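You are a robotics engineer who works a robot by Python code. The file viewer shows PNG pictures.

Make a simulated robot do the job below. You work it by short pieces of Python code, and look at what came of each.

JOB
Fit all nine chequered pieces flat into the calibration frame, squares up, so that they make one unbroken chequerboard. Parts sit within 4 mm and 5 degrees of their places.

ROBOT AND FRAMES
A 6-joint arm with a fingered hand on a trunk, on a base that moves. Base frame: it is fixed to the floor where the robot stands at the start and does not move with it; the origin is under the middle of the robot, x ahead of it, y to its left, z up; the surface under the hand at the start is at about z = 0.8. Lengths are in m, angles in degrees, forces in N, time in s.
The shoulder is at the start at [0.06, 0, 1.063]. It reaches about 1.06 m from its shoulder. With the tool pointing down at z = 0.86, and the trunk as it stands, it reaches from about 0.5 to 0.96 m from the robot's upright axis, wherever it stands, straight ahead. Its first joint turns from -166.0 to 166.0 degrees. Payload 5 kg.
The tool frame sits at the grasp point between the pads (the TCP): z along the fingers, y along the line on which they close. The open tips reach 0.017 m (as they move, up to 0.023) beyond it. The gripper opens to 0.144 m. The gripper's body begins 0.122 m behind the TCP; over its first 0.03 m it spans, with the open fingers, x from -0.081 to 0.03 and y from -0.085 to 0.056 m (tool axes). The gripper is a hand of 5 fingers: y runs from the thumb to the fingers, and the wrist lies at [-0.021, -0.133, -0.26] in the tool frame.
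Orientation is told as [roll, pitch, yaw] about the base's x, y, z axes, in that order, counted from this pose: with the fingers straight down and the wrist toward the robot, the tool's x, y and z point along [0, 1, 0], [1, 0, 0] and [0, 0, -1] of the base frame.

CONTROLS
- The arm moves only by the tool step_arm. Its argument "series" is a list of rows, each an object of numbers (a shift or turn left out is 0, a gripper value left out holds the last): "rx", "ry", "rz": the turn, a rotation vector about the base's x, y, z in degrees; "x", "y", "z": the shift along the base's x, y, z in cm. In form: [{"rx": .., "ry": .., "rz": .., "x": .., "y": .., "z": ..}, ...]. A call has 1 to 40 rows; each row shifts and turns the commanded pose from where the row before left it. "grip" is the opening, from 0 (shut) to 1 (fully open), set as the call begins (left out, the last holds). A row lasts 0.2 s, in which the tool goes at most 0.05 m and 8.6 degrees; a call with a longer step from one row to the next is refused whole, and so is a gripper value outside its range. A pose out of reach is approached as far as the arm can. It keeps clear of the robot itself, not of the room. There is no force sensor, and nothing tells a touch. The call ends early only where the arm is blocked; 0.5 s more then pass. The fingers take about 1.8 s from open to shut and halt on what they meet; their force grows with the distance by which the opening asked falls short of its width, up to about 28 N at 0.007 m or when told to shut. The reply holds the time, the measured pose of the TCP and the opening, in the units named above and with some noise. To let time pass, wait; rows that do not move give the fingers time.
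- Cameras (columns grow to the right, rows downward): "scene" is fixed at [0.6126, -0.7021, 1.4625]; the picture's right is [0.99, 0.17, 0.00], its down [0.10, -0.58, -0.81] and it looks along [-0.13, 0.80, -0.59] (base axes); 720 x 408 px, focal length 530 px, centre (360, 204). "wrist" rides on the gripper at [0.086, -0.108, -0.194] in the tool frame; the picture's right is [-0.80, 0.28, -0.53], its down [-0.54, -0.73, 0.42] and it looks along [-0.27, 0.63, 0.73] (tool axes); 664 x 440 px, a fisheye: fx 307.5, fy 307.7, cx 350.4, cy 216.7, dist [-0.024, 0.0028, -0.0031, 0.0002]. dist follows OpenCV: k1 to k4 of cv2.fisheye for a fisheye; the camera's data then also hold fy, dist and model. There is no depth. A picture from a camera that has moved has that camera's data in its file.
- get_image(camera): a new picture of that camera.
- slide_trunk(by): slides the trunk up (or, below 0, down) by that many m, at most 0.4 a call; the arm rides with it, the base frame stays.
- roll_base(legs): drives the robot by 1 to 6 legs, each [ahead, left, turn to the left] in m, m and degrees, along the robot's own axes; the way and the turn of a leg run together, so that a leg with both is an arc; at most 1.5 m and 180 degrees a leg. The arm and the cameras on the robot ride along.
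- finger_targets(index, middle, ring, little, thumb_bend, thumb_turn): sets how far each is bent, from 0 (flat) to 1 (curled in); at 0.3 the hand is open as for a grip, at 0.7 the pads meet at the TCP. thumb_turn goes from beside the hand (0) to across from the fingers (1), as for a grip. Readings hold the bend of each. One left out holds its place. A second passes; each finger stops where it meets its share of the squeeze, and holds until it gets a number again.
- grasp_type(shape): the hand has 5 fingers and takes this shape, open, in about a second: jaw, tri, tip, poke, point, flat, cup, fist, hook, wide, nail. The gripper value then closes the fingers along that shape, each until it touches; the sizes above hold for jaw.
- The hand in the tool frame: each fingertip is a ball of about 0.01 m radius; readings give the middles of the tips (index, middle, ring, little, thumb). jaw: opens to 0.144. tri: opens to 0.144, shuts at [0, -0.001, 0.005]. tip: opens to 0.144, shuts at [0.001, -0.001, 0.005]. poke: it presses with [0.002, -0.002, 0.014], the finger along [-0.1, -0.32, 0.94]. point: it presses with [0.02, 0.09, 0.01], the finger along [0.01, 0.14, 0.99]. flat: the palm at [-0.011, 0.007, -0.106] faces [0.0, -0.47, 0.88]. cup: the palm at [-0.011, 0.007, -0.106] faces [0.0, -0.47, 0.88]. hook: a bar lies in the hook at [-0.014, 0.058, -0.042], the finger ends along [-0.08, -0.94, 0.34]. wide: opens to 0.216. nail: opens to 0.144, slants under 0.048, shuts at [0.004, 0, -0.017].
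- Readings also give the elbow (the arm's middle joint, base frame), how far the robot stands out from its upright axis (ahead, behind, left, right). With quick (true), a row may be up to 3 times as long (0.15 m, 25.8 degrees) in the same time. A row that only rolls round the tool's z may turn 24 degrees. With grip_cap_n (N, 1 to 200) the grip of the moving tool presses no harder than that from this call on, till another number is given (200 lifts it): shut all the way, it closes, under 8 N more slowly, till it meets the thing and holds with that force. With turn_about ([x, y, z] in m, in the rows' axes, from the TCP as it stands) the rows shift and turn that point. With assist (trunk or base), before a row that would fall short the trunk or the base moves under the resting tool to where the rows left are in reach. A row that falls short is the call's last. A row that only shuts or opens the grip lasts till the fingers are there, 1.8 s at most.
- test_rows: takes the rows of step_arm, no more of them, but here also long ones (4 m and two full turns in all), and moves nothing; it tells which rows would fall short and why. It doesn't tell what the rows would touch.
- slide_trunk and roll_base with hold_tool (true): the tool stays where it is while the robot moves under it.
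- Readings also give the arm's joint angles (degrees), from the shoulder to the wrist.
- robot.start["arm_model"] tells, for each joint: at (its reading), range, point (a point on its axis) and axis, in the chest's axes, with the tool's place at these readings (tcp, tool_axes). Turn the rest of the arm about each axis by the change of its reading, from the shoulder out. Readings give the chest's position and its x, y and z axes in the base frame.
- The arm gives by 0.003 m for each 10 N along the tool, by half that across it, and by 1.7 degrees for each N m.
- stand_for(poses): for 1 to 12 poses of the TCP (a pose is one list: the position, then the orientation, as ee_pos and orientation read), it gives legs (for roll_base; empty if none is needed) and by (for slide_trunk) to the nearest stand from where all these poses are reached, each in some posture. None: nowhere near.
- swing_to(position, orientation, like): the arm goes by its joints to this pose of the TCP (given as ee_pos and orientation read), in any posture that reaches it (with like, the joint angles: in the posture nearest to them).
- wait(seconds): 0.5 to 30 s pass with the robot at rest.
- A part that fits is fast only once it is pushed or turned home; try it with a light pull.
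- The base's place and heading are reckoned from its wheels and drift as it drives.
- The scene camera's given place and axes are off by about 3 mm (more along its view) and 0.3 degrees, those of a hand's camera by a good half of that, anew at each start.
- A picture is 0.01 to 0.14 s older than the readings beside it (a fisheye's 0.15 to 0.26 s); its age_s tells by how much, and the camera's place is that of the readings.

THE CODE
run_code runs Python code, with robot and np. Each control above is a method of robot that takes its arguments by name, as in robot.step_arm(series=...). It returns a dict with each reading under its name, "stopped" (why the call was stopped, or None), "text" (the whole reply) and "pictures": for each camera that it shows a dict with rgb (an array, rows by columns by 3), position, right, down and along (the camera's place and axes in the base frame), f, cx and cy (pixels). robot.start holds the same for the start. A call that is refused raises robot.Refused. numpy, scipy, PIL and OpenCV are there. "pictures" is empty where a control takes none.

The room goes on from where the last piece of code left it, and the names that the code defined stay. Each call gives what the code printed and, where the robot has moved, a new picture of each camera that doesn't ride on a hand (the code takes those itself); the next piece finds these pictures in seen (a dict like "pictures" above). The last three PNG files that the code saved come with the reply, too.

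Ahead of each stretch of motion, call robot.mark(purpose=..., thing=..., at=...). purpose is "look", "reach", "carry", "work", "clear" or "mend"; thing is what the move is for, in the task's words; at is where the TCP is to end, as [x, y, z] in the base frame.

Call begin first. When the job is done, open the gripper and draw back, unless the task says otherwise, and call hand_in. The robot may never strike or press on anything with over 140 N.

Request:
begin()

```text
The code runs in /workdir/runs/start0.
time: 0.0
ee_pos: [0.427, -0.286, 1.0705]
orientation: [0.0, 0.0, 0.0]
width: 0.1435
shape: jaw
bend: [0.3, 0.3, 0.3, 0.3, 0.3, 0.97]
fingertips: [[0.0088, 0.0815, 0.0049], [-0.0161, 0.0816, 0.0062], [-0.0383, 0.0832, 0.0006], [-0.0601, 0.08, -0.0254], [0.0001, -0.0826, 0.0033]]
joint angles: [52.6, -9.0, 0.0, 116.8, 19.3, 62.9, -86.8]
elbow: [0.051, 0.0118, 1.4168]
trunk travel left (down, up): [-0.472, 0.118]
robot x, y, heading: [0.0, -0.002, -0.0]
stands out: [0.535, 0.319, 0.319, 0.375]
chest position: [0.0002, -0.0008, 1.0631]
chest axes: [[1.0, 0.0, -0.0003], [0.0, 1.0, 0.0002], [0.0003, -0.0002, 1.0]]
at 0 s; pictures: scene
```

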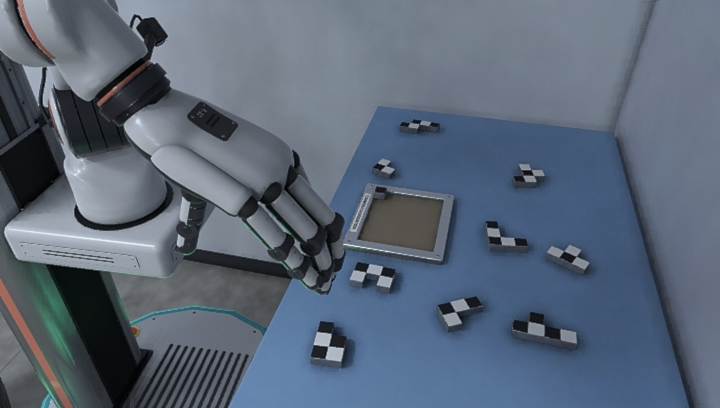

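```python
from PIL import Image
import cv2
print(robot.start.keys())
print(robot.start['arm_model'])
print(robot.start['text'])
r=robot.get_image(camera='scene')
p=r['pictures']['scene']
print({k:v for k,v in p.items() if k!='rgb'})
ims=[p['rgb'].astype(float)]
for i in range(11):
    ims.append(robot.get_image(camera='scene')['pictures']['scene']['rgb'].astype(float))
sc0=np.mean(ims,0); scP=p
np.save('sc0.npy',sc0)
Image.fromarray(sc0.astype(np.uint8)).crop((290,100,620,390)).resize((1650,1450),Image.BICUBIC).save('a.png')
w=robot.get_image(camera='wrist')['pictures']['wrist']
print({k:v for k,v in w.items() if k!='rgb'})
Image.fromarray(w['rgb']).resize((1328,880),Image.BICUBIC).save('w.png')
```

```text
dict_keys(['stopped', 'text', 'time', 'ee_pos', 'orientation', 'width', 'shape', 'bend', 'fingertips', 'joint angles', 'elbow', 'trunk travel left (down, up)', 'robot x, y, heading', 'stands out', 'chest position', 'chest axes', 'pictures', 'arm_model'])
{'at': [52.65, -8.99, 0.0, 116.77, 19.34, 62.89, -86.81], 'range': [[-164.0, 164.0], [-84.0, 118.0], [0.0, 0.0], [2.0, 147.0], [-164.0, 164.0], [-164.0, 164.0], [-172.0, 172.0]], 'point': [[0.0598, 0.0002, -0.1714], [0.0597, 0.0003, 0.0003], [0.0496, 0.0135, 0.1051], [0.0496, 0.0135, 0.3558], [0.1327, -0.0953, 0.353], [0.2939, -0.3065, 0.2679], [0.336, -0.3066, 0.212]], 'axis': [[0.0003, -0.0002, -1.0], [0.7949, 0.6067, 0.0001], [0.0, 0.0, 0.0], [0.7949, 0.6067, 0.0001], [0.5778, -0.757, -0.305], [0.9916, 0.0475, 0.1206], [0.6016, -0.0007, -0.7988]], 'slides': [False, False, False, False, False, False, False], 'tcp': [0.4271, -0.2854, 0.0076], 'tool_axes': [[0.0006, 1.0, -0.0004], [1.0, -0.0006, -0.0003], [-0.0003, -0.0004, -1.0]]}
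time: 0.0
ee_pos: [0.427, -0.286, 1.0705]
orientation: [0.0, 0.0, 0.0]
width: 0.1435
shape: jaw
bend: [0.3, 0.3, 0.3, 0.3, 0.3, 0.97]
fingertips: [[0.0088, 0.0815, 0.0049], [-0.0161, 0.0816, 0.0062], [-0.0383, 0.0832, 0.0006], [-0.0601, 0.08, -0.0254], [0.0001, -0.0826, 0.0033]]
joint angles: [52.6, -9.0, 0.0, 116.8, 19.3, 62.9, -86.8]
elbow: [0.051, 0.0118, 1.4168]
trunk travel left (down, up): [-0.472, 0.118]
robot x, y, heading: [0.0, -0.002, -0.0]
stands out: [0.535, 0.319, 0.319, 0.375]
chest position: [0.0002, -0.0008, 1.0631]
chest axes: [[1.0, 0.0, -0.0003], [0.0, 1.0, 0.0002], [0.0003, -0.0002, 1.0]]
{'position': array([ 0.6126, -0.7021,  1.4625]), 'right': array([0.9861, 0.1662, 0.    ]), 'down': array([ 0.0983, -0.5833, -0.8063]), 'along': array([-0.134 ,  0.7951, -0.5915]), 'f': 529.7, 'cx': 360.0, 'cy': 204.0, 'age_s': 0.037}
{'position': array([ 0.32  , -0.1995,  1.264 ]), 'right': array([ 0.2829, -0.7967,  0.534 ]), 'down': array([-0.7264, -0.5416, -0.4231]), 'along': array([ 0.6263, -0.2682, -0.732 ]), 'f': 307.5, 'cx': 350.4, 'cy': 216.7, 'fy': 307.7, 'dist': array([-0.024 ,  0.0028, -0.0031,  0.0002]), 'model': 'fisheye', 'age_s': 0.185}
at 0 s; pictures: a.png, w.png
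```

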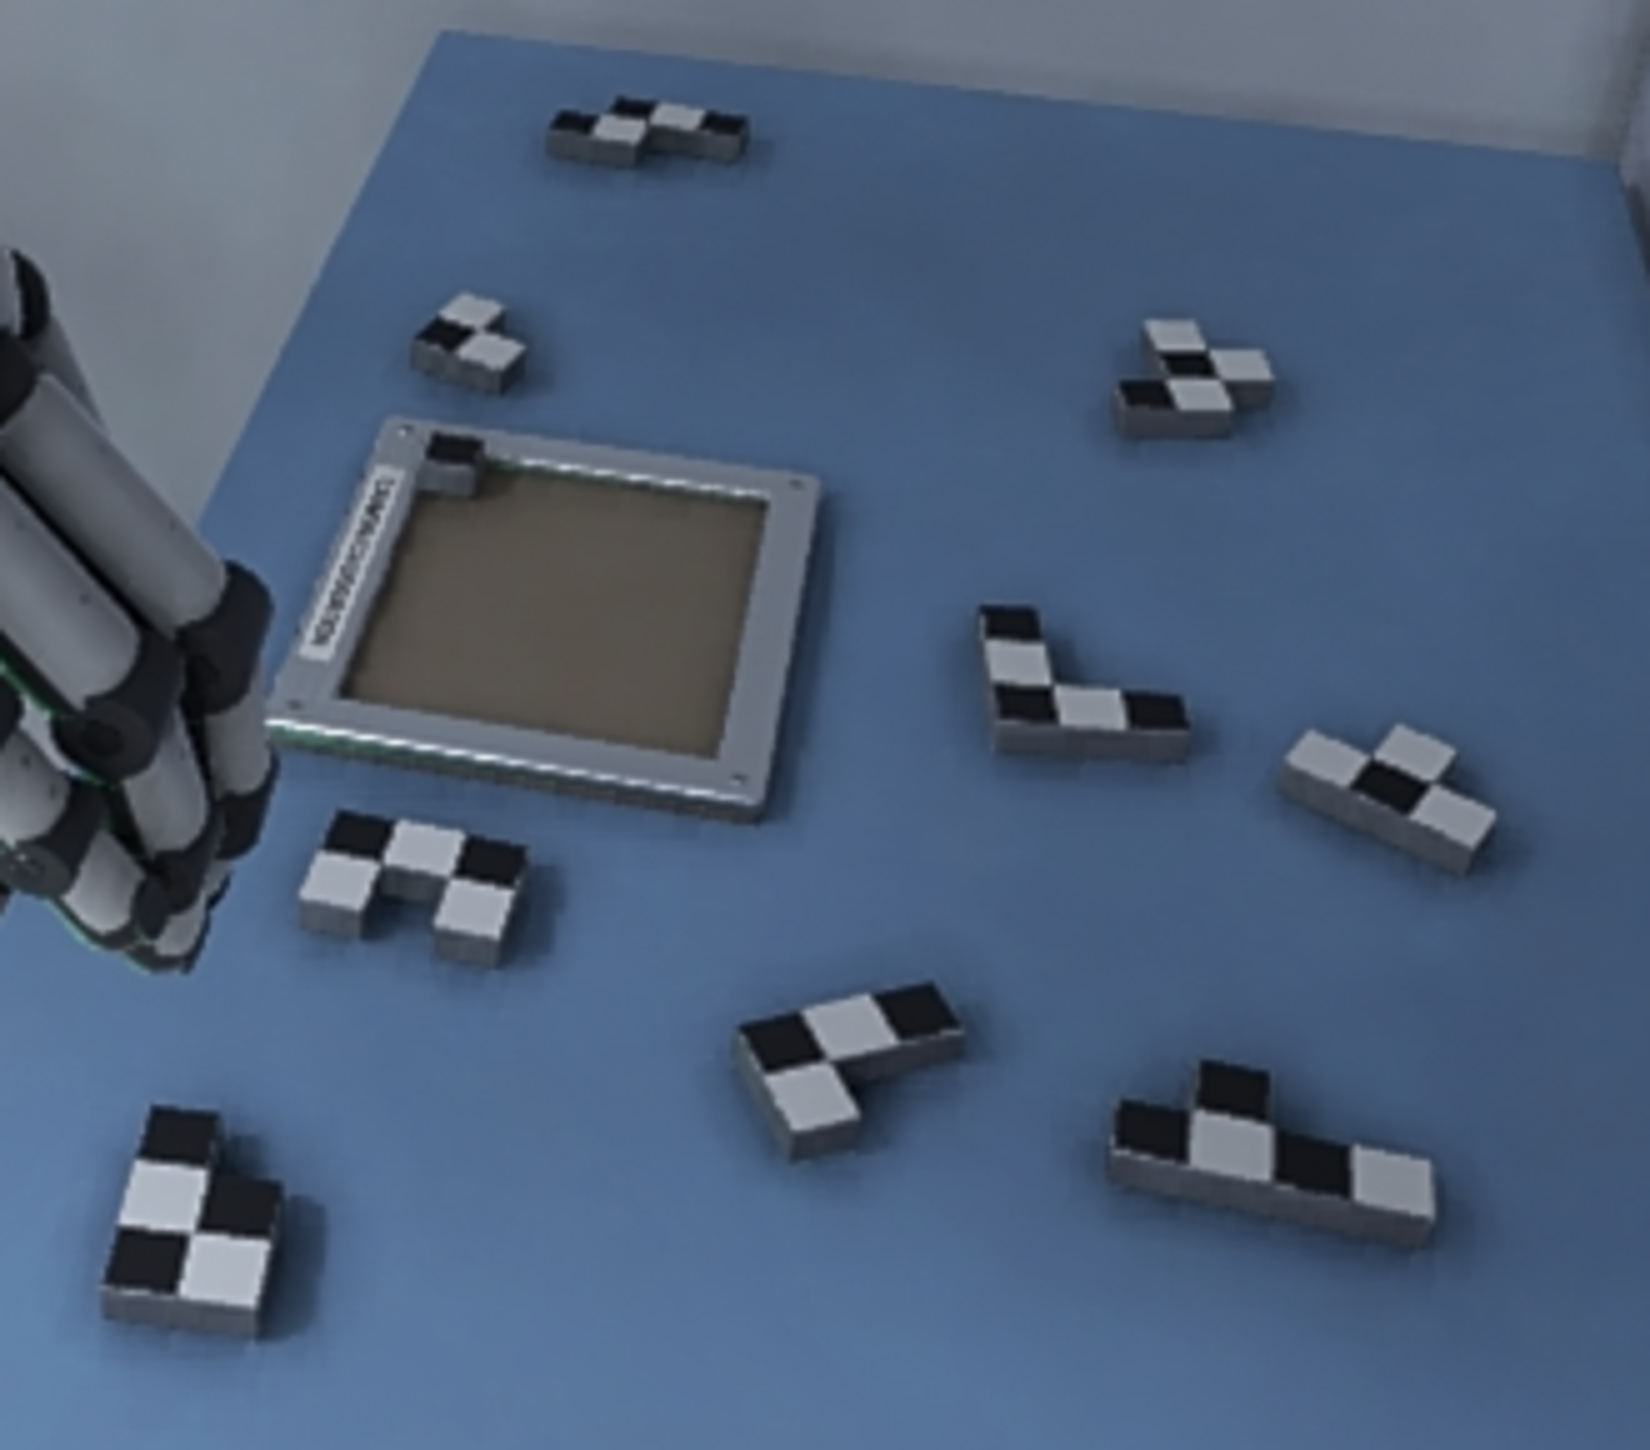

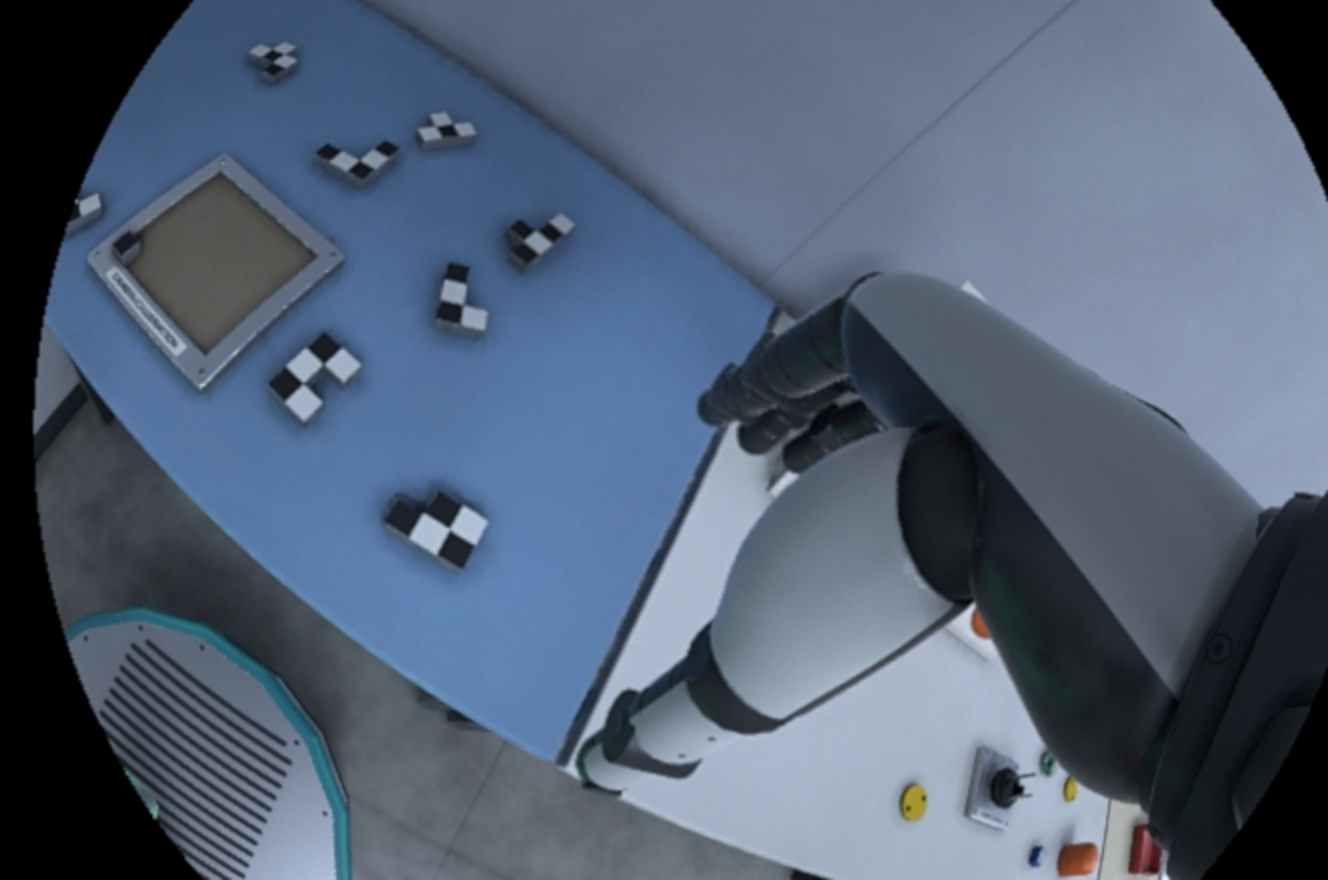

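```python
from scipy.spatial.transform import Rotation as Rot
from scipy.optimize import least_squares
def grab(cam,n=6):
    ps=[robot.get_image(camera=cam)['pictures'][cam] for i in range(n)]
    q=dict(ps[-1]); q['rgb']=np.mean([x['rgb'].astype(float) for x in ps],0)
    for k in ['position','right','down','along']:
        q[k]=np.mean([x[k] for x in ps],0)
    return q
def camR(c):
    M=np.array([c['right'],c['down'],c['along']],float)
    u,s,vt=np.linalg.svd(M); return u@vt
def proj(c,P):
    P=np.asarray(P,float); X=(P-c['position'])@camR(c).T
    if c.get('model')=='fisheye':
        r=np.hypot(X[...,0],X[...,1]); th=np.arctan2(r,X[...,2]); k=c['dist']
        td=th*(1+k[0]*th**2+k[1]*th**4+k[2]*th**6+k[3]*th**8)
        s=td/np.maximum(r,1e-12)
        return np.stack([c['f']*X[...,0]*s+c['cx'],c['fy']*X[...,1]*s+c['cy']],-1)
    return np.stack([c['f']*X[...,0]/X[...,2]+c['cx'],c['f']*X[...,1]/X[...,2]+c['cy']],-1)
def ray(c,uv):
    uv=np.asarray(uv,float)
    if c.get('model')=='fisheye':
        a=(uv[...,0]-c['cx'])/c['f']; b=(uv[...,1]-c['cy'])/c['fy']; td=np.hypot(a,b); th=td.copy(); k=c['dist']
        for i in range(20): th=td/(1+k[0]*th**2+k[1]*th**4+k[2]*th**6+k[3]*th**8)
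        s=np.sin(th)/np.maximum(td,1e-12); d=np.stack([a*s,b*s,np.cos(th)],-1)
    else:
        d=np.stack([(uv[...,0]-c['cx'])/c['f'],(uv[...,1]-c['cy'])/c['f'],np.ones(uv.shape[:-1])],-1)
    d=d@camR(c); return d/np.linalg.norm(d,axis=-1,keepdims=True)
def back(c,uv,z):
    d=ray(c,uv); t=(z-c['position'][2])/d[...,2]; return c['position']+d*t[...,None]
def ortho(c,z,x0,x1,y0,y1,res=0.0005):
    xs=np.arange(x0,x1,res); ys=np.arange(y1,y0,-res)
    X,Y=np.meshgrid(xs,ys); uv=proj(c,np.stack([X,Y,np.full_like(X,z)],-1)).astype(np.float32)
    return cv2.remap(c['rgb'].astype(np.float32),uv[...,0],uv[...,1],cv2.INTER_CUBIC).clip(0,255).astype(np.uint8)
def grid(im,x0,x1,y0,y1,res,step=0.05):
    im=im.copy()
    for x in np.arange(np.ceil(x0/step)*step,x1,step):
        u=int(round((x-x0)/res)); cv2.line(im,(u,0),(u,12),(255,255,0),1); cv2.putText(im,'%.2f'%x,(u-15,26),0,0.45,(255,255,0))
    for y in np.arange(np.ceil(y0/step)*step,y1,step):
        v=int(round((y1-y)/res)); cv2.line(im,(0,v),(12,v),(255,255,0),1); cv2.putText(im,'%.2f'%y,(14,v+4),0,0.45,(255,255,0))
    return im
S0=grab('scene',16); W0=grab('wrist',12)
B=(0.35,0.95,-0.3,0.55)
Image.fromarray(grid(ortho(S0,0.82,*B,0.0006),*B,0.0006)).save('a.png')
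Image.fromarray(grid(ortho(W0,0.82,*B,0.0006),*B,0.0006)).save('b.png')
```

```text
at 0 s; pictures: a.png, b.png
```

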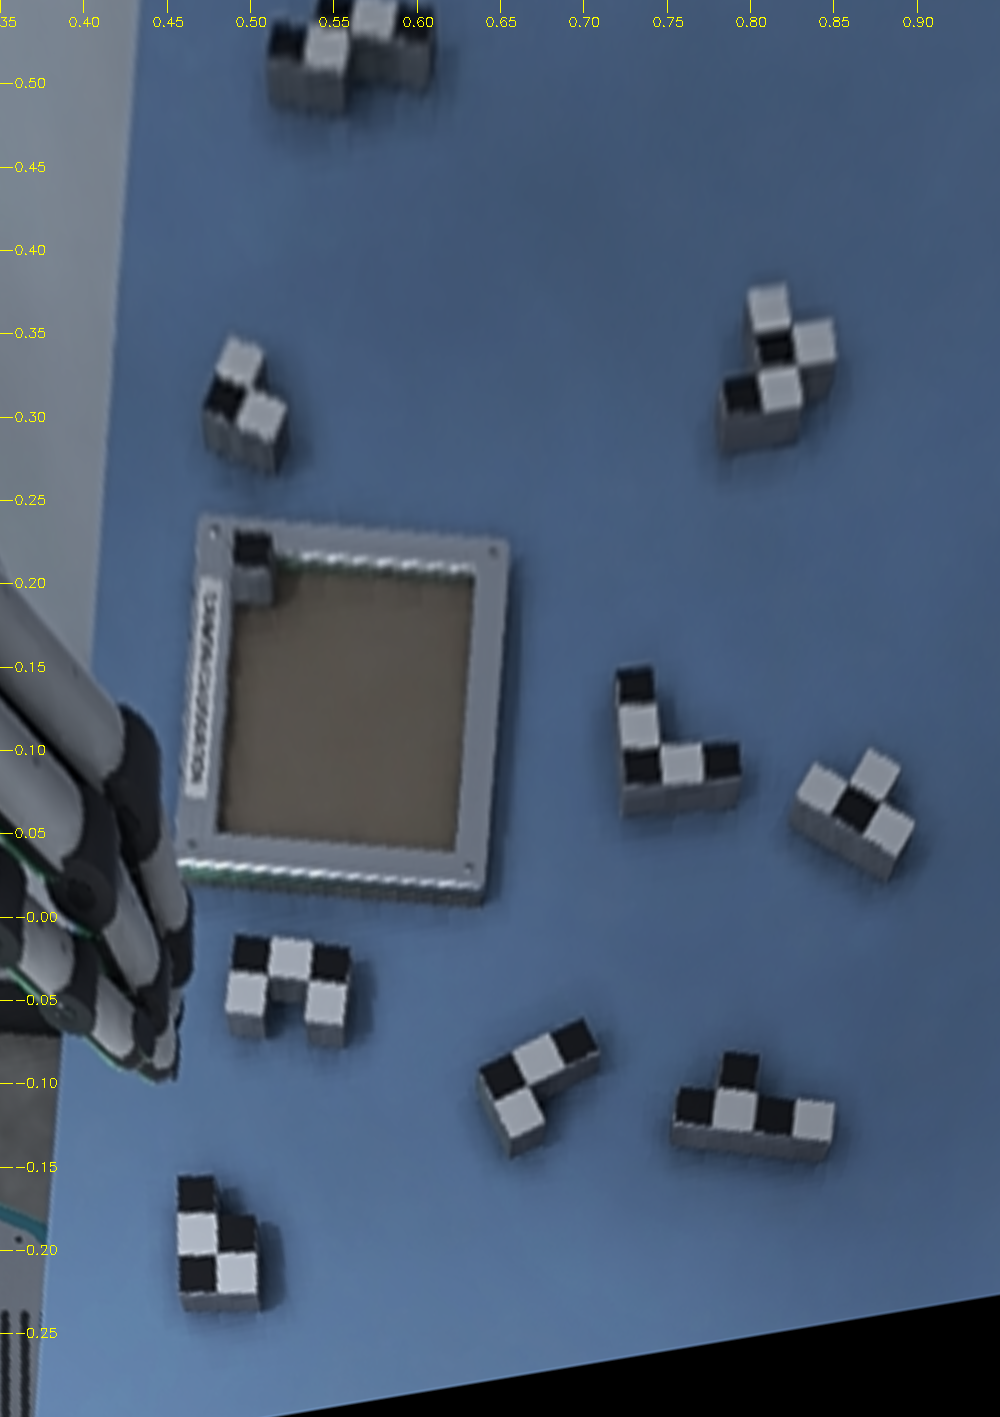

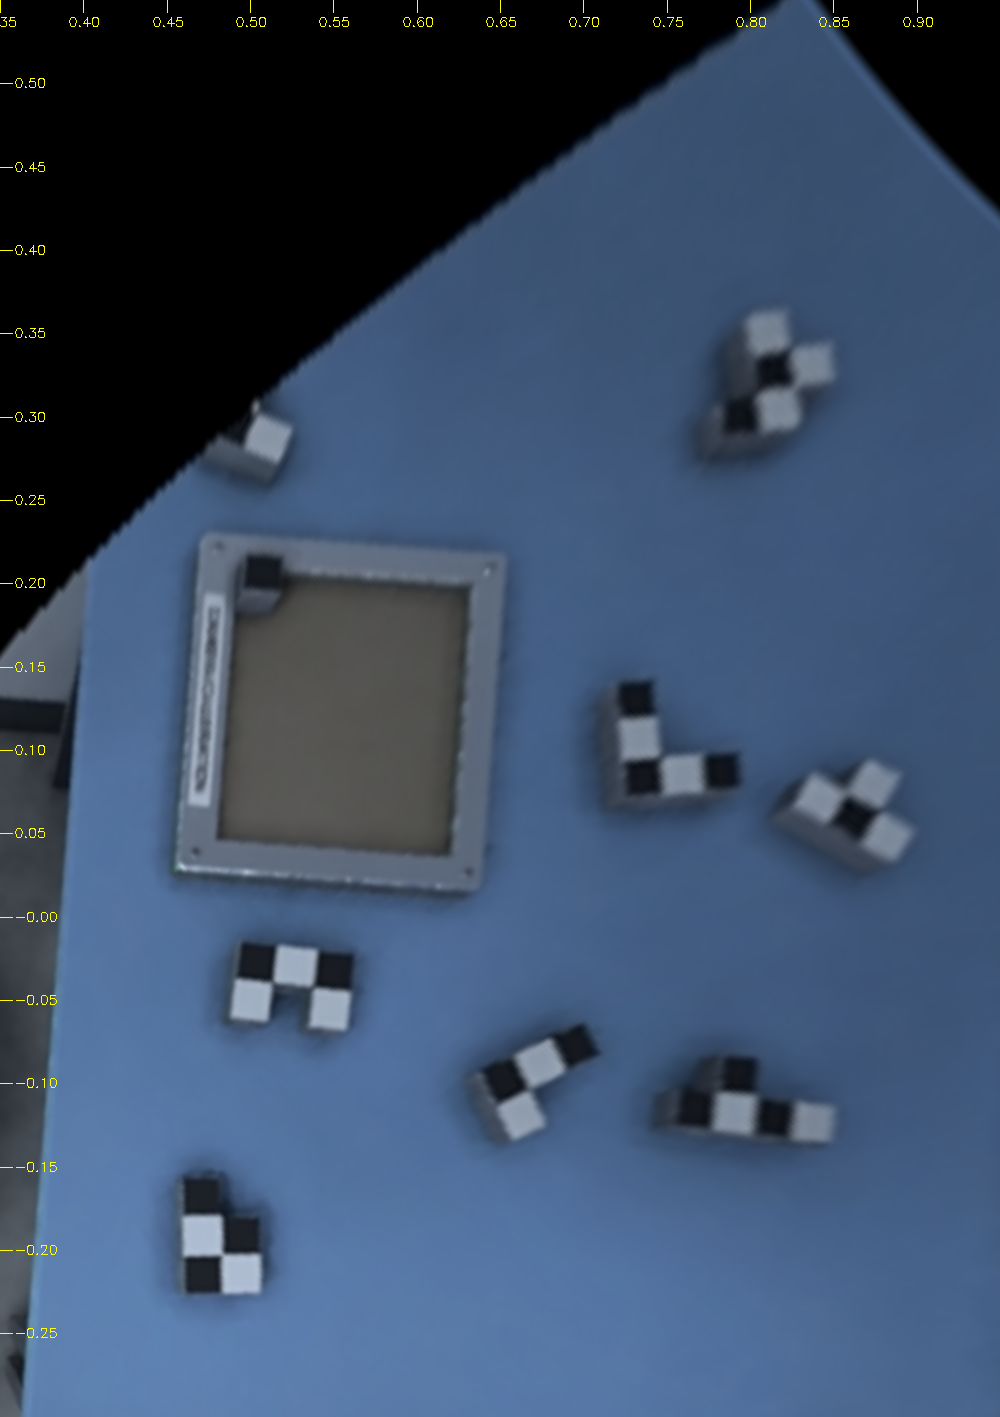

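```python
# cells; colour of the cell (0,0): 0 = black
PC={'N':([(0,0),(1,0),(1,1),(2,1),(3,1)],0),
'L3':([(0,0),(1,0),(0,1)],0),
'F':([(0,0),(1,0),(1,1),(2,1),(1,2)],0),
'V':([(0,0),(1,0),(2,0),(0,1),(0,2)],0),
'T':([(0,0),(1,0),(2,0),(1,1)],1),
'U':([(0,0),(0,1),(1,1),(2,1),(2,0)],1),
'L4':([(0,0),(1,0),(2,0),(0,-1)],0),
'Y':([(0,0),(1,0),(2,0),(3,0),(1,1)],0),
'P':([(0,0),(1,0),(0,1),(1,1),(0,2)],0)}
def rotc(c,k):
    x,y=c
    for i in range(k%4): x,y=-y,x
    return (x,y)
PL={}
for n,(cs,c0) in PC.items():
    PL[n]=[]
    for k in range(4):
        for ox in range(6):
            for oy in range(7):
                if (ox+oy)%2!=c0: continue
                cc=[(rotc(c,k)[0]+ox,rotc(c,k)[1]+oy) for c in cs]
                if all(0<=x<6 and 0<=y<7 and (x,y)!=(0,6) for x,y in cc): PL[n].append((k,ox,oy,frozenset(cc)))
sols=[]
def solve(free,left,cur):
    if not left: sols.append(dict(cur)); return
    c=min(free)
    for n in left:
        for pl in PL[n]:
            if c in pl[3] and pl[3]<=free:
                cur[n]=pl; solve(free-pl[3],[m for m in left if m!=n],cur); del cur[n]
solve(frozenset((x,y) for x in range(6) for y in range(7))-{(0,6)},list(PC),{})
print(len(sols))
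def show(s):
    for y in range(6,-1,-1):
        print(' '.join('%-2s'%next((n for n in s if (x,y) in s[n][3]),'#') for x in range(6)))
    print({n:s[n][:3] for n in s})
for s in sols: show(s); print()
Image.fromarray(S0['rgb'].astype(np.uint8)).crop((335,150,465,300)).resize((1300,1500),Image.BICUBIC).save('a.png')
Image.fromarray(W0['rgb'].astype(np.uint8)).crop((30,60,200,220)).resize((1360,1280),Image.BICUBIC).save('b.png')
Image.fromarray(S0['rgb'].astype(np.uint8)).crop((390,110,450,145)).resize((1200,700),Image.BICUBIC).save('c.png')
```

```text
1
#  L3 U  U  U  Y 
L3 L3 U  V  U  Y 
L4 L4 L4 V  Y  Y 
L4 V  V  V  F  Y 
P  P  P  F  F  F 
P  P  N  N  T  F 
N  N  N  T  T  T 
{'N': (2, 3, 1), 'P': (3, 0, 2), 'L4': (0, 0, 4), 'L3': (1, 1, 5), 'V': (1, 3, 3), 'U': (0, 2, 5), 'T': (0, 3, 0), 'F': (1, 5, 1), 'Y': (1, 5, 3)}
at 0 s; pictures: a.png, b.png, c.png
```

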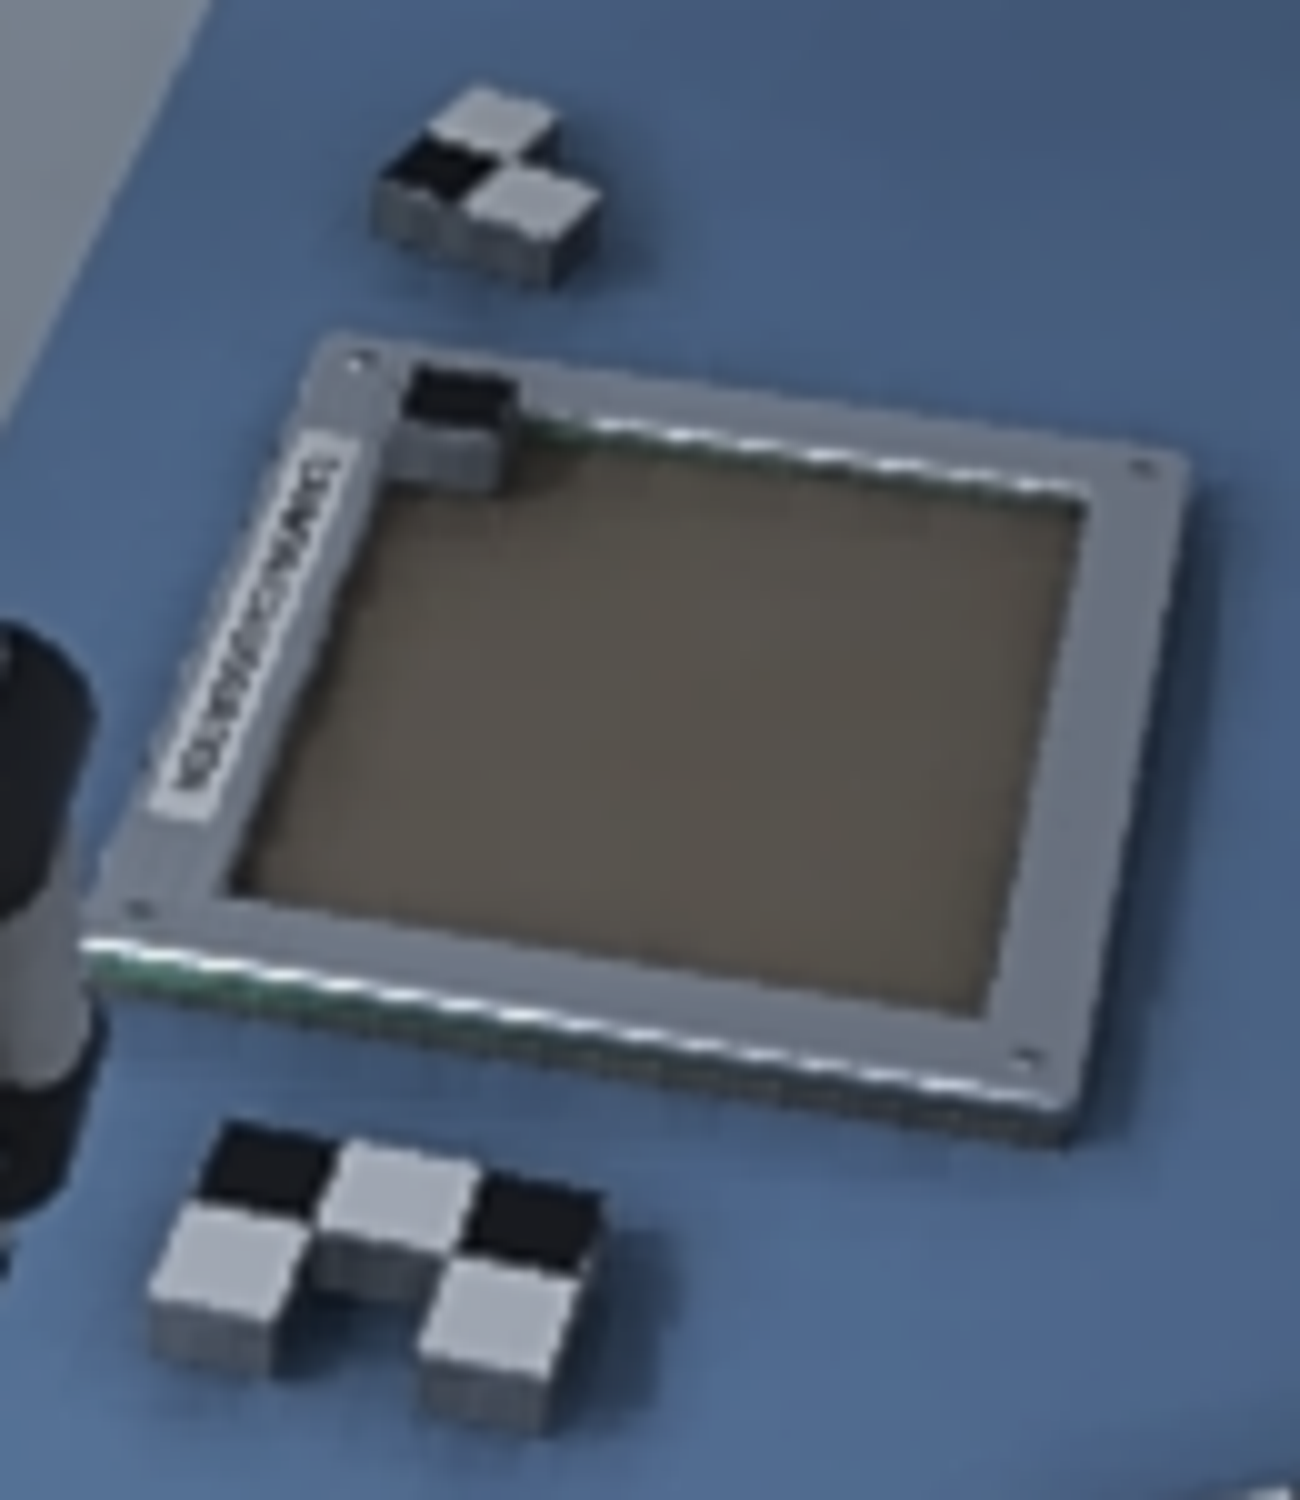

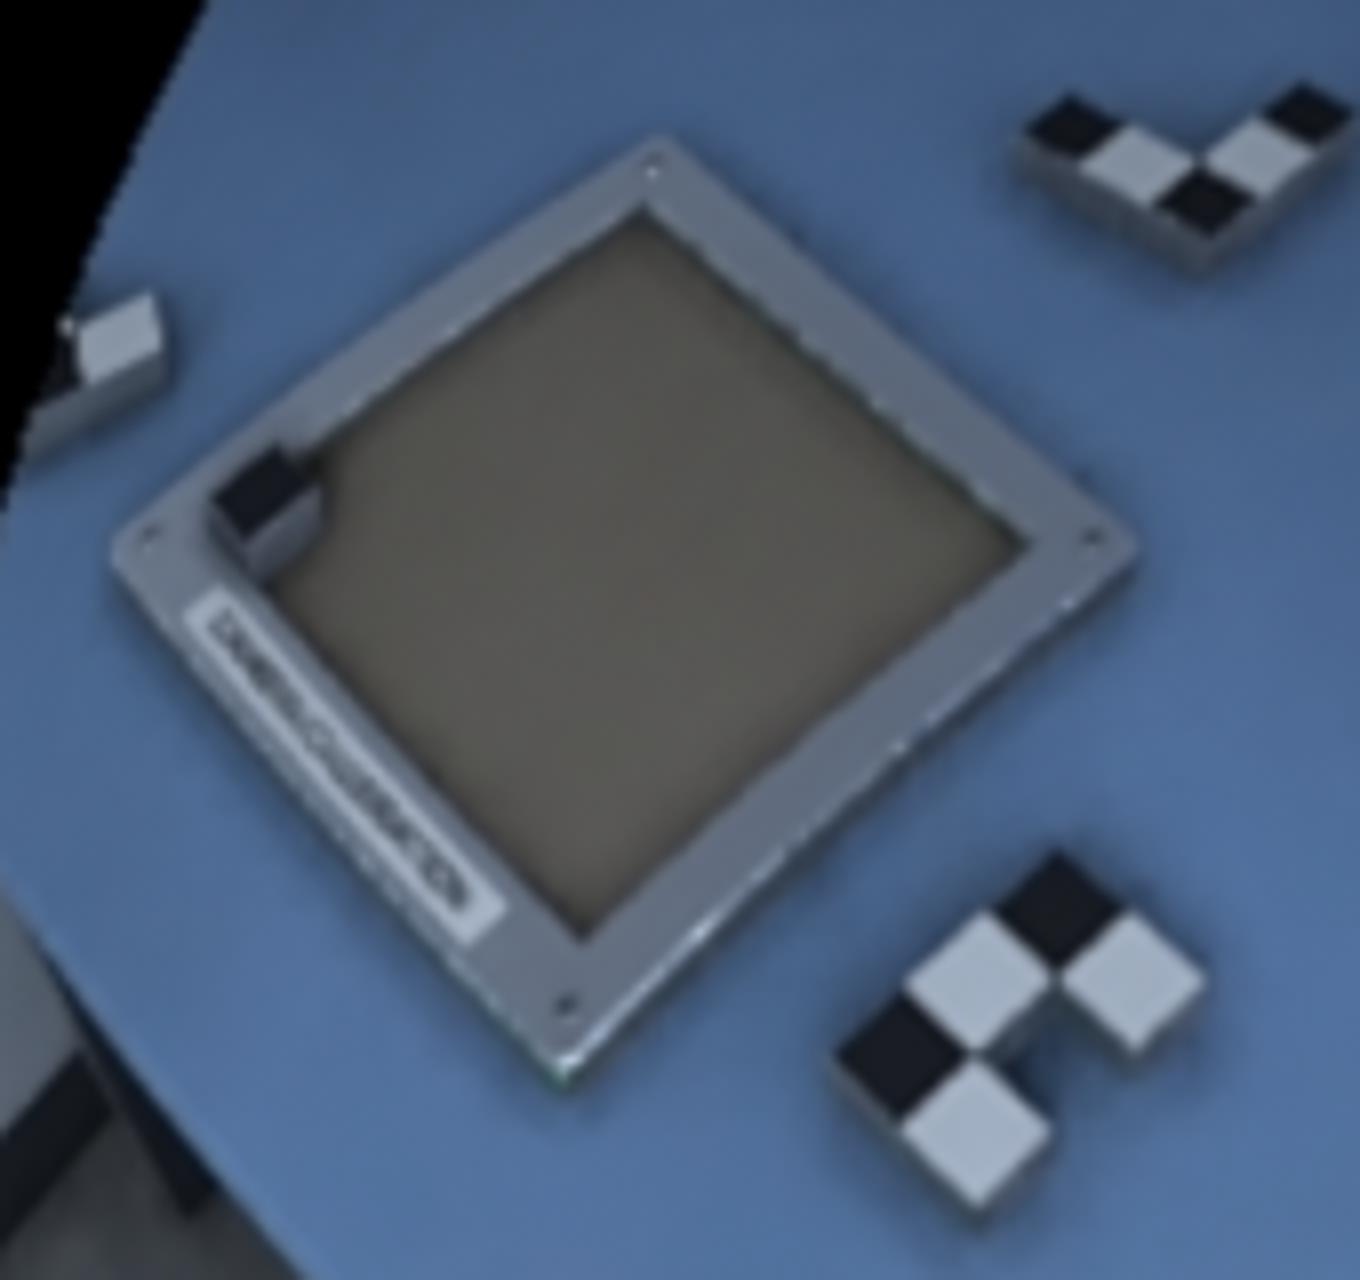

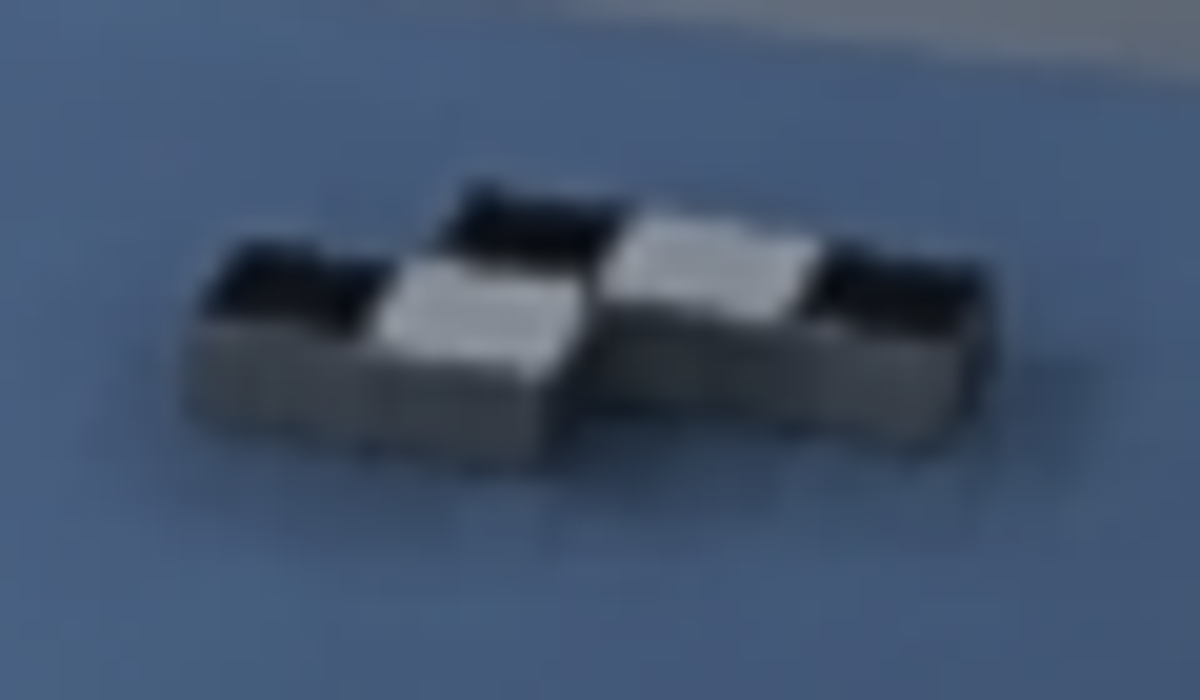

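```python
from scipy.ndimage import map_coordinates, gaussian_filter
SOL=sols[0]
def gray(c):
    if 'g' not in c: c['g']=c['rgb'].astype(float)@np.array([0.4,0.45,0.15])
    return c['g']
def edges_of(name,ts=(0.25,0.42,0.58,0.75)):
    # rows: cell-unit point (2), normal (2) pointing from bright to dark, outward vector (2; 0 for inner), kind (0 inner,1 white outer,2 black outer)
    cs,c0=PC[name] if name in PC else ([(0,0)],0); E=[]
    for c in cs:
        white=(c[0]+c[1]+c0)%2==1
        for d in [(1,0),(0,1),(-1,0),(0,-1)]:
            nb=(c[0]+d[0],c[1]+d[1]); d=np.array(d,float); t=np.array([-d[1],d[0]])
            for a in ts:
                pt=np.array(c)+0.5*d+(a-0.5)*t
                if nb in cs:
                    if white: E.append([*pt,*d,0,0,0])
                else: E.append([*pt,*(d if white else -d),*d,1 if white else 2])
    return np.array(E)
def Rz(a):
    a=np.radians(a); return np.array([[np.cos(a),-np.sin(a),0],[np.sin(a),np.cos(a),0],[0,0,1]])
def epts(E,R,t,pitch,s):
    L=np.c_[E[:,:2]*pitch-E[:,4:6]*s,np.zeros(len(E))]
    N=np.c_[E[:,2:4],np.zeros(len(E))]
    return L@R.T+t, N@R.T, np.cross(N,[0,0,1])@R.T
def imnormal(c,P,N,T):
    uv=proj(c,P); tt=proj(c,P+T*1e-3)-uv; nn=proj(c,P+N*1e-3)-uv
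    n=np.stack([-tt[:,1],tt[:,0]],1); n/=np.linalg.norm(n,axis=1,keepdims=True)
    n*=np.sign((n*nn).sum(1))[:,None]
    return uv,n
PXO=-0.5
def measure(c,P,N,T,rng=2.5,ming=4):
    uv,n=imnormal(c,P,N,T); g=gray(c); ds=np.arange(-rng-1,rng+1.01,0.125)
    tt=np.stack([-n[:,1],n[:,0]],1); prof=0
    for o in (-0.7,0,0.7):
        q=uv[:,None]+n[:,None]*ds[None,:,None]+tt[:,None]*o
        prof=prof+map_coordinates(g,[q[...,1]+PXO,q[...,0]+PXO],order=3,mode='nearest')/3
    gr=(prof[:,:-12]-prof[:,12:])/1.5; d2=ds[6:-6]
    k=gr.argmax(1); ii=np.arange(len(k)); ok=(k>0)&(k<len(d2)-1)&(gr[ii,k]>ming)
    k=k.clip(1,len(d2)-2); a,b,cc=gr[ii,k-1],gr[ii,k],gr[ii,k+1]
    off=d2[k]+0.125*(0.5*(a-cc)/np.minimum(a-2*b+cc,-1e-9)).clip(-1,1)
    h,w=g.shape; ok&=(uv[:,0]>4)&(uv[:,0]<w-4)&(uv[:,1]>4)&(uv[:,1]<h-4)
    return uv+n*off[:,None],n,ok,b
def px(u,v): return (0.35+u*0.0006,0.55-v*0.0006)
init={'N':(*px(287,44),-4),'L3':(*px(226,398),-20),'F':(*px(740,395),7),'V':(*px(641,766),5),'T':(*px(819,788),-32),
'U':(*px(247,993),-4),'L4':(*px(502,1076),27),'Y':(*px(694,1107),-5),'P':(*px(198,1274),1)}
ED={n:edges_of(n) for n in list(PC)+['#']}
def fit2d(c,name,x0,z,pitch=0.024,s=0.0005,bias=0.0,rngs=(3,2,1.5),kinds=(0,1,2),ming=6,mask=None):
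    E=ED[name]; E=E[np.isin(E[:,6],kinds)]; x=np.array(x0,float)
    for rng in rngs:
        P,N,T=epts(E,Rz(x[2]),np.array([x[0],x[1],z]),pitch,s); m,n,ok,st=measure(c,P,N,T,rng,ming)
        if mask is not None: ok&=mask(P,m)
        if ok.sum()<6: return x,None,0
        w=np.minimum(st/30,1)[ok]
        def f(x):
            P,_,_=epts(E,Rz(x[2]),np.array([x[0],x[1],z]),pitch,s)
            return (((m-proj(c,P))*n).sum(1)-bias)[ok]*w
        r=least_squares(f,x,loss='soft_l1',f_scale=0.2,x_scale=[1e-3,1e-3,1]); x=r.x
    return x,np.sqrt(np.mean(r.fun**2)),ok.sum()
FS={};FW={}
for n in PC:
    FS[n]=fit2d(S0,n,init[n],0.82); print(n,'scene',np.round(FS[n][0],4),FS[n][1:])
    if n not in('N','L3'):
        x=FS[n][0].copy(); x[1]-=0.002+0.018*(x[1]+0.2)
        FW[n]=fit2d(W0,n,x,0.82); print(n,'wrist',np.round(FW[n][0],4),FW[n][1:])
```

```text
N scene [  0.5242   0.5227 -10.295 ] (np.float64(0.29158065829521773), np.int64(64))
L3 scene [  0.4863   0.3088 -22.3156] (np.float64(0.2751038163993549), np.int64(40))
F scene [0.796  0.3116 8.7806] (np.float64(0.3135413040402514), np.int64(64))
F wrist [0.793  0.2974 8.6249] (np.float64(0.26356791401145446), np.int64(62))
V scene [0.7359 0.0889 4.1613] (np.float64(0.40687651339399), np.int64(64))
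V wrist [0.735  0.0815 4.9249] (np.float64(0.3921985463537212), np.int64(64))
T scene [  0.8431   0.0756 -30.1746] (np.float64(0.23000377107737796), np.int64(52))
T wrist [  0.8406   0.0694 -30.287 ] (np.float64(0.2557323766049779), np.int64(52))
U scene [ 0.4986 -0.0473 -6.8348] (np.float64(0.28514682154809284), np.int64(64))
U wrist [ 0.5002 -0.0514 -6.683 ] (np.float64(0.3933848988091134), np.int64(64))
L4 scene [ 0.6521 -0.097  26.0258] (np.float64(0.3907068138856759), np.int64(52))
L4 wrist [ 0.652  -0.0988 24.5052] (np.float64(0.3612508823034149), np.int64(52))
Y scene [ 0.7674 -0.1143 -6.8815] (np.float64(0.39296269730867606), np.int64(64))
Y wrist [ 0.766  -0.1161 -7.1065] (np.float64(0.33526164084298216), np.int64(63))
P scene [ 0.4691 -0.2149  0.2579] (np.float64(0.34989397136677874), np.int64(58))
P wrist [ 0.4709 -0.2156  0.2291] (np.float64(0.4746586486896269), np.int64(58))
at 0 s; pictures: none, as the robot has not moved
```

```python
def camadj(c,d):
    # d: shift (3, base axes), small turn (3, rad, base axes)
    q=dict(c); R=Rot.from_rotvec(d[3:6]).as_matrix(); M=camR(c)@R.T
    q['position']=c['position']+d[:3]; q['right'],q['down'],q['along']=M
    return q
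gray(S0);gray(W0)
names=list(PC)
obs=[]
for n in names:
    for ci,(c,F) in enumerate([(S0,FS),(W0,FW)]):
        if n in F:
            x=F[n][0]; E=ED[n]; P,N,T=epts(E,Rz(x[2]),np.array([x[0],x[1],0.82]),0.024,0.0005)
            m,nn,ok,st=measure(c,P,N,T,1.8,6); obs.append((n,ci,E[ok],m[ok],nn[ok],np.minimum(st[ok]/30,1)))
def f(v,ret=False):
    z,pitch,sw,sb,b0,b1=v[:6]; cams=[camadj(S0,v[6:12]),camadj(W0,v[12:18])]; out=[]
    for n,ci,E,m,nn,w in obs:
        x=v[18+3*names.index(n):][:3]
        P,_,_=epts(E,Rz(x[2]),np.array([x[0],x[1],z]),pitch,np.where(E[:,6:7]==1,sw,sb))
        out.append((((m-proj(cams[ci],P))*nn).sum(1)-[b0,b1][ci])*w/0.3)
    if ret: return out
    out+= [v[6:9]/0.003,v[9:12]/np.radians(0.25),v[12:15]/0.0015,v[15:18]/np.radians(0.17)]
    return np.concatenate(out)
v0=np.r_[0.82,0.024,0.0005,0.0005,0,0,np.zeros(12),np.concatenate([FS[n][0] for n in names])]
r=least_squares(f,v0,loss='soft_l1',x_scale='jac'); v=r.x
sd=np.sqrt(np.diag(np.linalg.inv(r.jac.T@r.jac)))
np.set_printoptions(precision=4,suppress=True,linewidth=160)
print(v[:6]*[1,1000,1000,1000,1,1],sd[:6]*[1,1000,1000,1000,1,1]);print(v[6:12],v[12:18])
for i,n in enumerate(names): print(n,v[18+3*i:][:3],sd[18+3*i:][:3])
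print([ (o[0],o[1],round(float(np.std(x))*0.3,2)) for o,x in zip(obs,f(v,True))])
BA0=v
```

```text
[ 0.8098 24.2387  1.1452  0.9463  0.3064  0.304 ] [0.0033 0.1546 0.069  0.0848 0.0223 0.0233]
[ 0.001   0.0006  0.0002 -0.0077 -0.0046 -0.0029] [-0.0002 -0.0002 -0.      0.0038  0.0021  0.0005]
N [  0.5311   0.5202 -10.3022] [0.0028 0.0059 0.5476]
L3 [  0.4924   0.3082 -23.1839] [0.0023 0.0045 0.7699]
F [0.8036 0.3121 8.5819] [0.0035 0.0048 0.3441]
V [0.7433 0.0902 4.3569] [0.0029 0.0033 0.2686]
T [  0.8513   0.0772 -30.2476] [0.0034 0.0034 0.3416]
U [ 0.5035 -0.0463 -6.727 ] [0.0018 0.0024 0.238 ]
L4 [ 0.6581 -0.0955 25.5987] [0.0023 0.0023 0.2793]
Y [ 0.7747 -0.113  -6.82  ] [0.0029 0.0023 0.2422]
P [ 0.4732 -0.2146  0.811 ] [0.0016 0.0017 0.2382]
[('N', 0, 0.14), ('L3', 0, 0.12), ('F', 0, 0.12), ('F', 1, 0.11), ('V', 0, 0.16), ('V', 1, 0.1), ('T', 0, 0.1), ('T', 1, 0.12), ('U', 0, 0.12), ('U', 1, 0.11), ('L4', 0, 0.13), ('L4', 1, 0.2), ('Y', 0, 0.16), ('Y', 1, 0.11), ('P', 0, 0.19), ('P', 1, 0.12)]
at 0 s; pictures: none, as the robot has not moved
```

```python
AM=robot.start['arm_model']; q0=np.array(AM['at']); JP=np.array(AM['point']); JA=np.array(AM['axis']); JR=np.array(AM['range'])
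CH=np.array(robot.start['chest position']); R0=np.array([[0,1,0],[1,0,0],[0,0,-1.]])
act=[0,1,3,4,5,6]
def fk(q,dz=0):
    R=np.eye(3); t=np.zeros(3)
    for j in act:
        Rj=Rot.from_rotvec(JA[j]/np.linalg.norm(JA[j])*np.radians(q[j]-q0[j])).as_matrix()
        t=t+R@(JP[j]-Rj@JP[j]); R=R@Rj
    return R@np.array(AM['tcp'])+t+CH+[0,0,dz], R@np.array(AM['tool_axes']).T
def ik(p,R,qi,dz=0):
    q=np.array(qi,float)
    def f(x):
        q[act]=x; pp,RR=fk(q,dz); return np.r_[pp-p,0.3*Rot.from_matrix(RR@R.T).as_rotvec()]
    r=least_squares(f,q[act].clip(JR[act,0]+.01,JR[act,1]-.01),bounds=(JR[act,0],JR[act,1]),max_nfev=40); q[act]=r.x
    return q,np.linalg.norm(r.fun)
def track(q,p0,y0,p1,y1,n=8,dz=0):
    worst=0
    for a in np.linspace(0,1,n+1)[1:]:
        q,e=ik(np.array(p0)*(1-a)+np.array(p1)*a,Rz(y0*(1-a)+y1*a)@R0,q,dz); worst=max(worst,e)
    return q,worst
ps=np.array(robot.start['ee_pos'])
com={}
for i,n in enumerate(names):
    x=BA0[18+3*i:][:3]; com[n]=np.r_[x[:2],0.82]+Rz(x[2])@np.r_[np.mean(PC[n][0],0)*0.024,0]
com['frame']=np.array([0.56,0.12,0.82]); com['fr00']=np.array([0.52,0.06,0.82])
for n in com:
    qc,e=track(q0,ps,0,com[n],0); out=[]
    res={0:(qc,e)}
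    for sg in (1,-1):
        q=qc
        for y in range(30,181,30):
            q,e=track(q,com[n],sg*(y-30),com[n],sg*y,3); res[sg*y]=(q,e)
    print(n,com[n][:2],[y for y in sorted(res) if res[y][1]<1e-3])
    if n in('frame',):
        for y in sorted(res): print('   ',y,np.round(res[y][0]),round(res[y][1],4))
```

```text
N [0.5667 0.5283] [-60, -30, 0, 30, 60, 90, 120]
L3 [0.5029 0.3124] [-180, -150, -120, -90, -60, -30, 0, 30, 60, 90, 120, 150, 180]
F [0.8245 0.3347] [-30, 0, 30, 60]
V [0.7565 0.1056] [-90, -60, -30, 0, 30, 60, 90]
T [0.875  0.0703] [-60, -30, 0, 30, 60]
U [ 0.529  -0.0348] [-90, -60, 0, 30, 60, 90]
L4 [ 0.6769 -0.0931] [-180, -150, -120, -90, -60, -30, 0, 30, 60, 90]
Y [ 0.8087 -0.1123] [-90, -60, -30, 0, 30, 60]
P [ 0.4825 -0.1953] [-120, -90, 0, 30, 60, 90]
frame [0.56 0.12] [-180, -150, -120, -90, -60, -30, 0, 30, 60, 90, 120, 150, 180]
    -180 [-13.  47.   0.  77. -30. 113. 153.] 0.0
    -150 [-19.  46.   0.  79. -43. 112. 134.] 0.0
    -120 [-24.  40.   0.  89. -51. 100. 122.] 0.0
    -90 [-28.  32.   0. 102. -58.  81. 114.] 0.0
    -60 [-28.  24.   0. 116. -66.  60. 109.] 0.0
    -30 [-24.  17.   0. 128. -79.  36. 105.] 0.0
    0 [ -15.   13.    0.  133. -106.   11.  113.] 0.0
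    30 [ -5.  15.   0. 130. -88. -17.  76.] 0.0
    60 [   1.   22.    0.  120. -106.  -42.   78.] 0.0
    90 [   1.   30.    0.  106. -115.  -65.   75.] 0.0
    120 [  -2.   38.    0.   93. -121.  -86.   69.] 0.0
    150 [  -7.   44.    0.   82. -127. -103.   61.] 0.0
    180 [ -13.   47.    0.   77. -135. -113.   48.] 0.0
fr00 [0.52 0.06] [-90, -60, -30, 0, 30, 60, 90, 120, 150, 180]
at 0 s; pictures: none, as the robot has not moved
```

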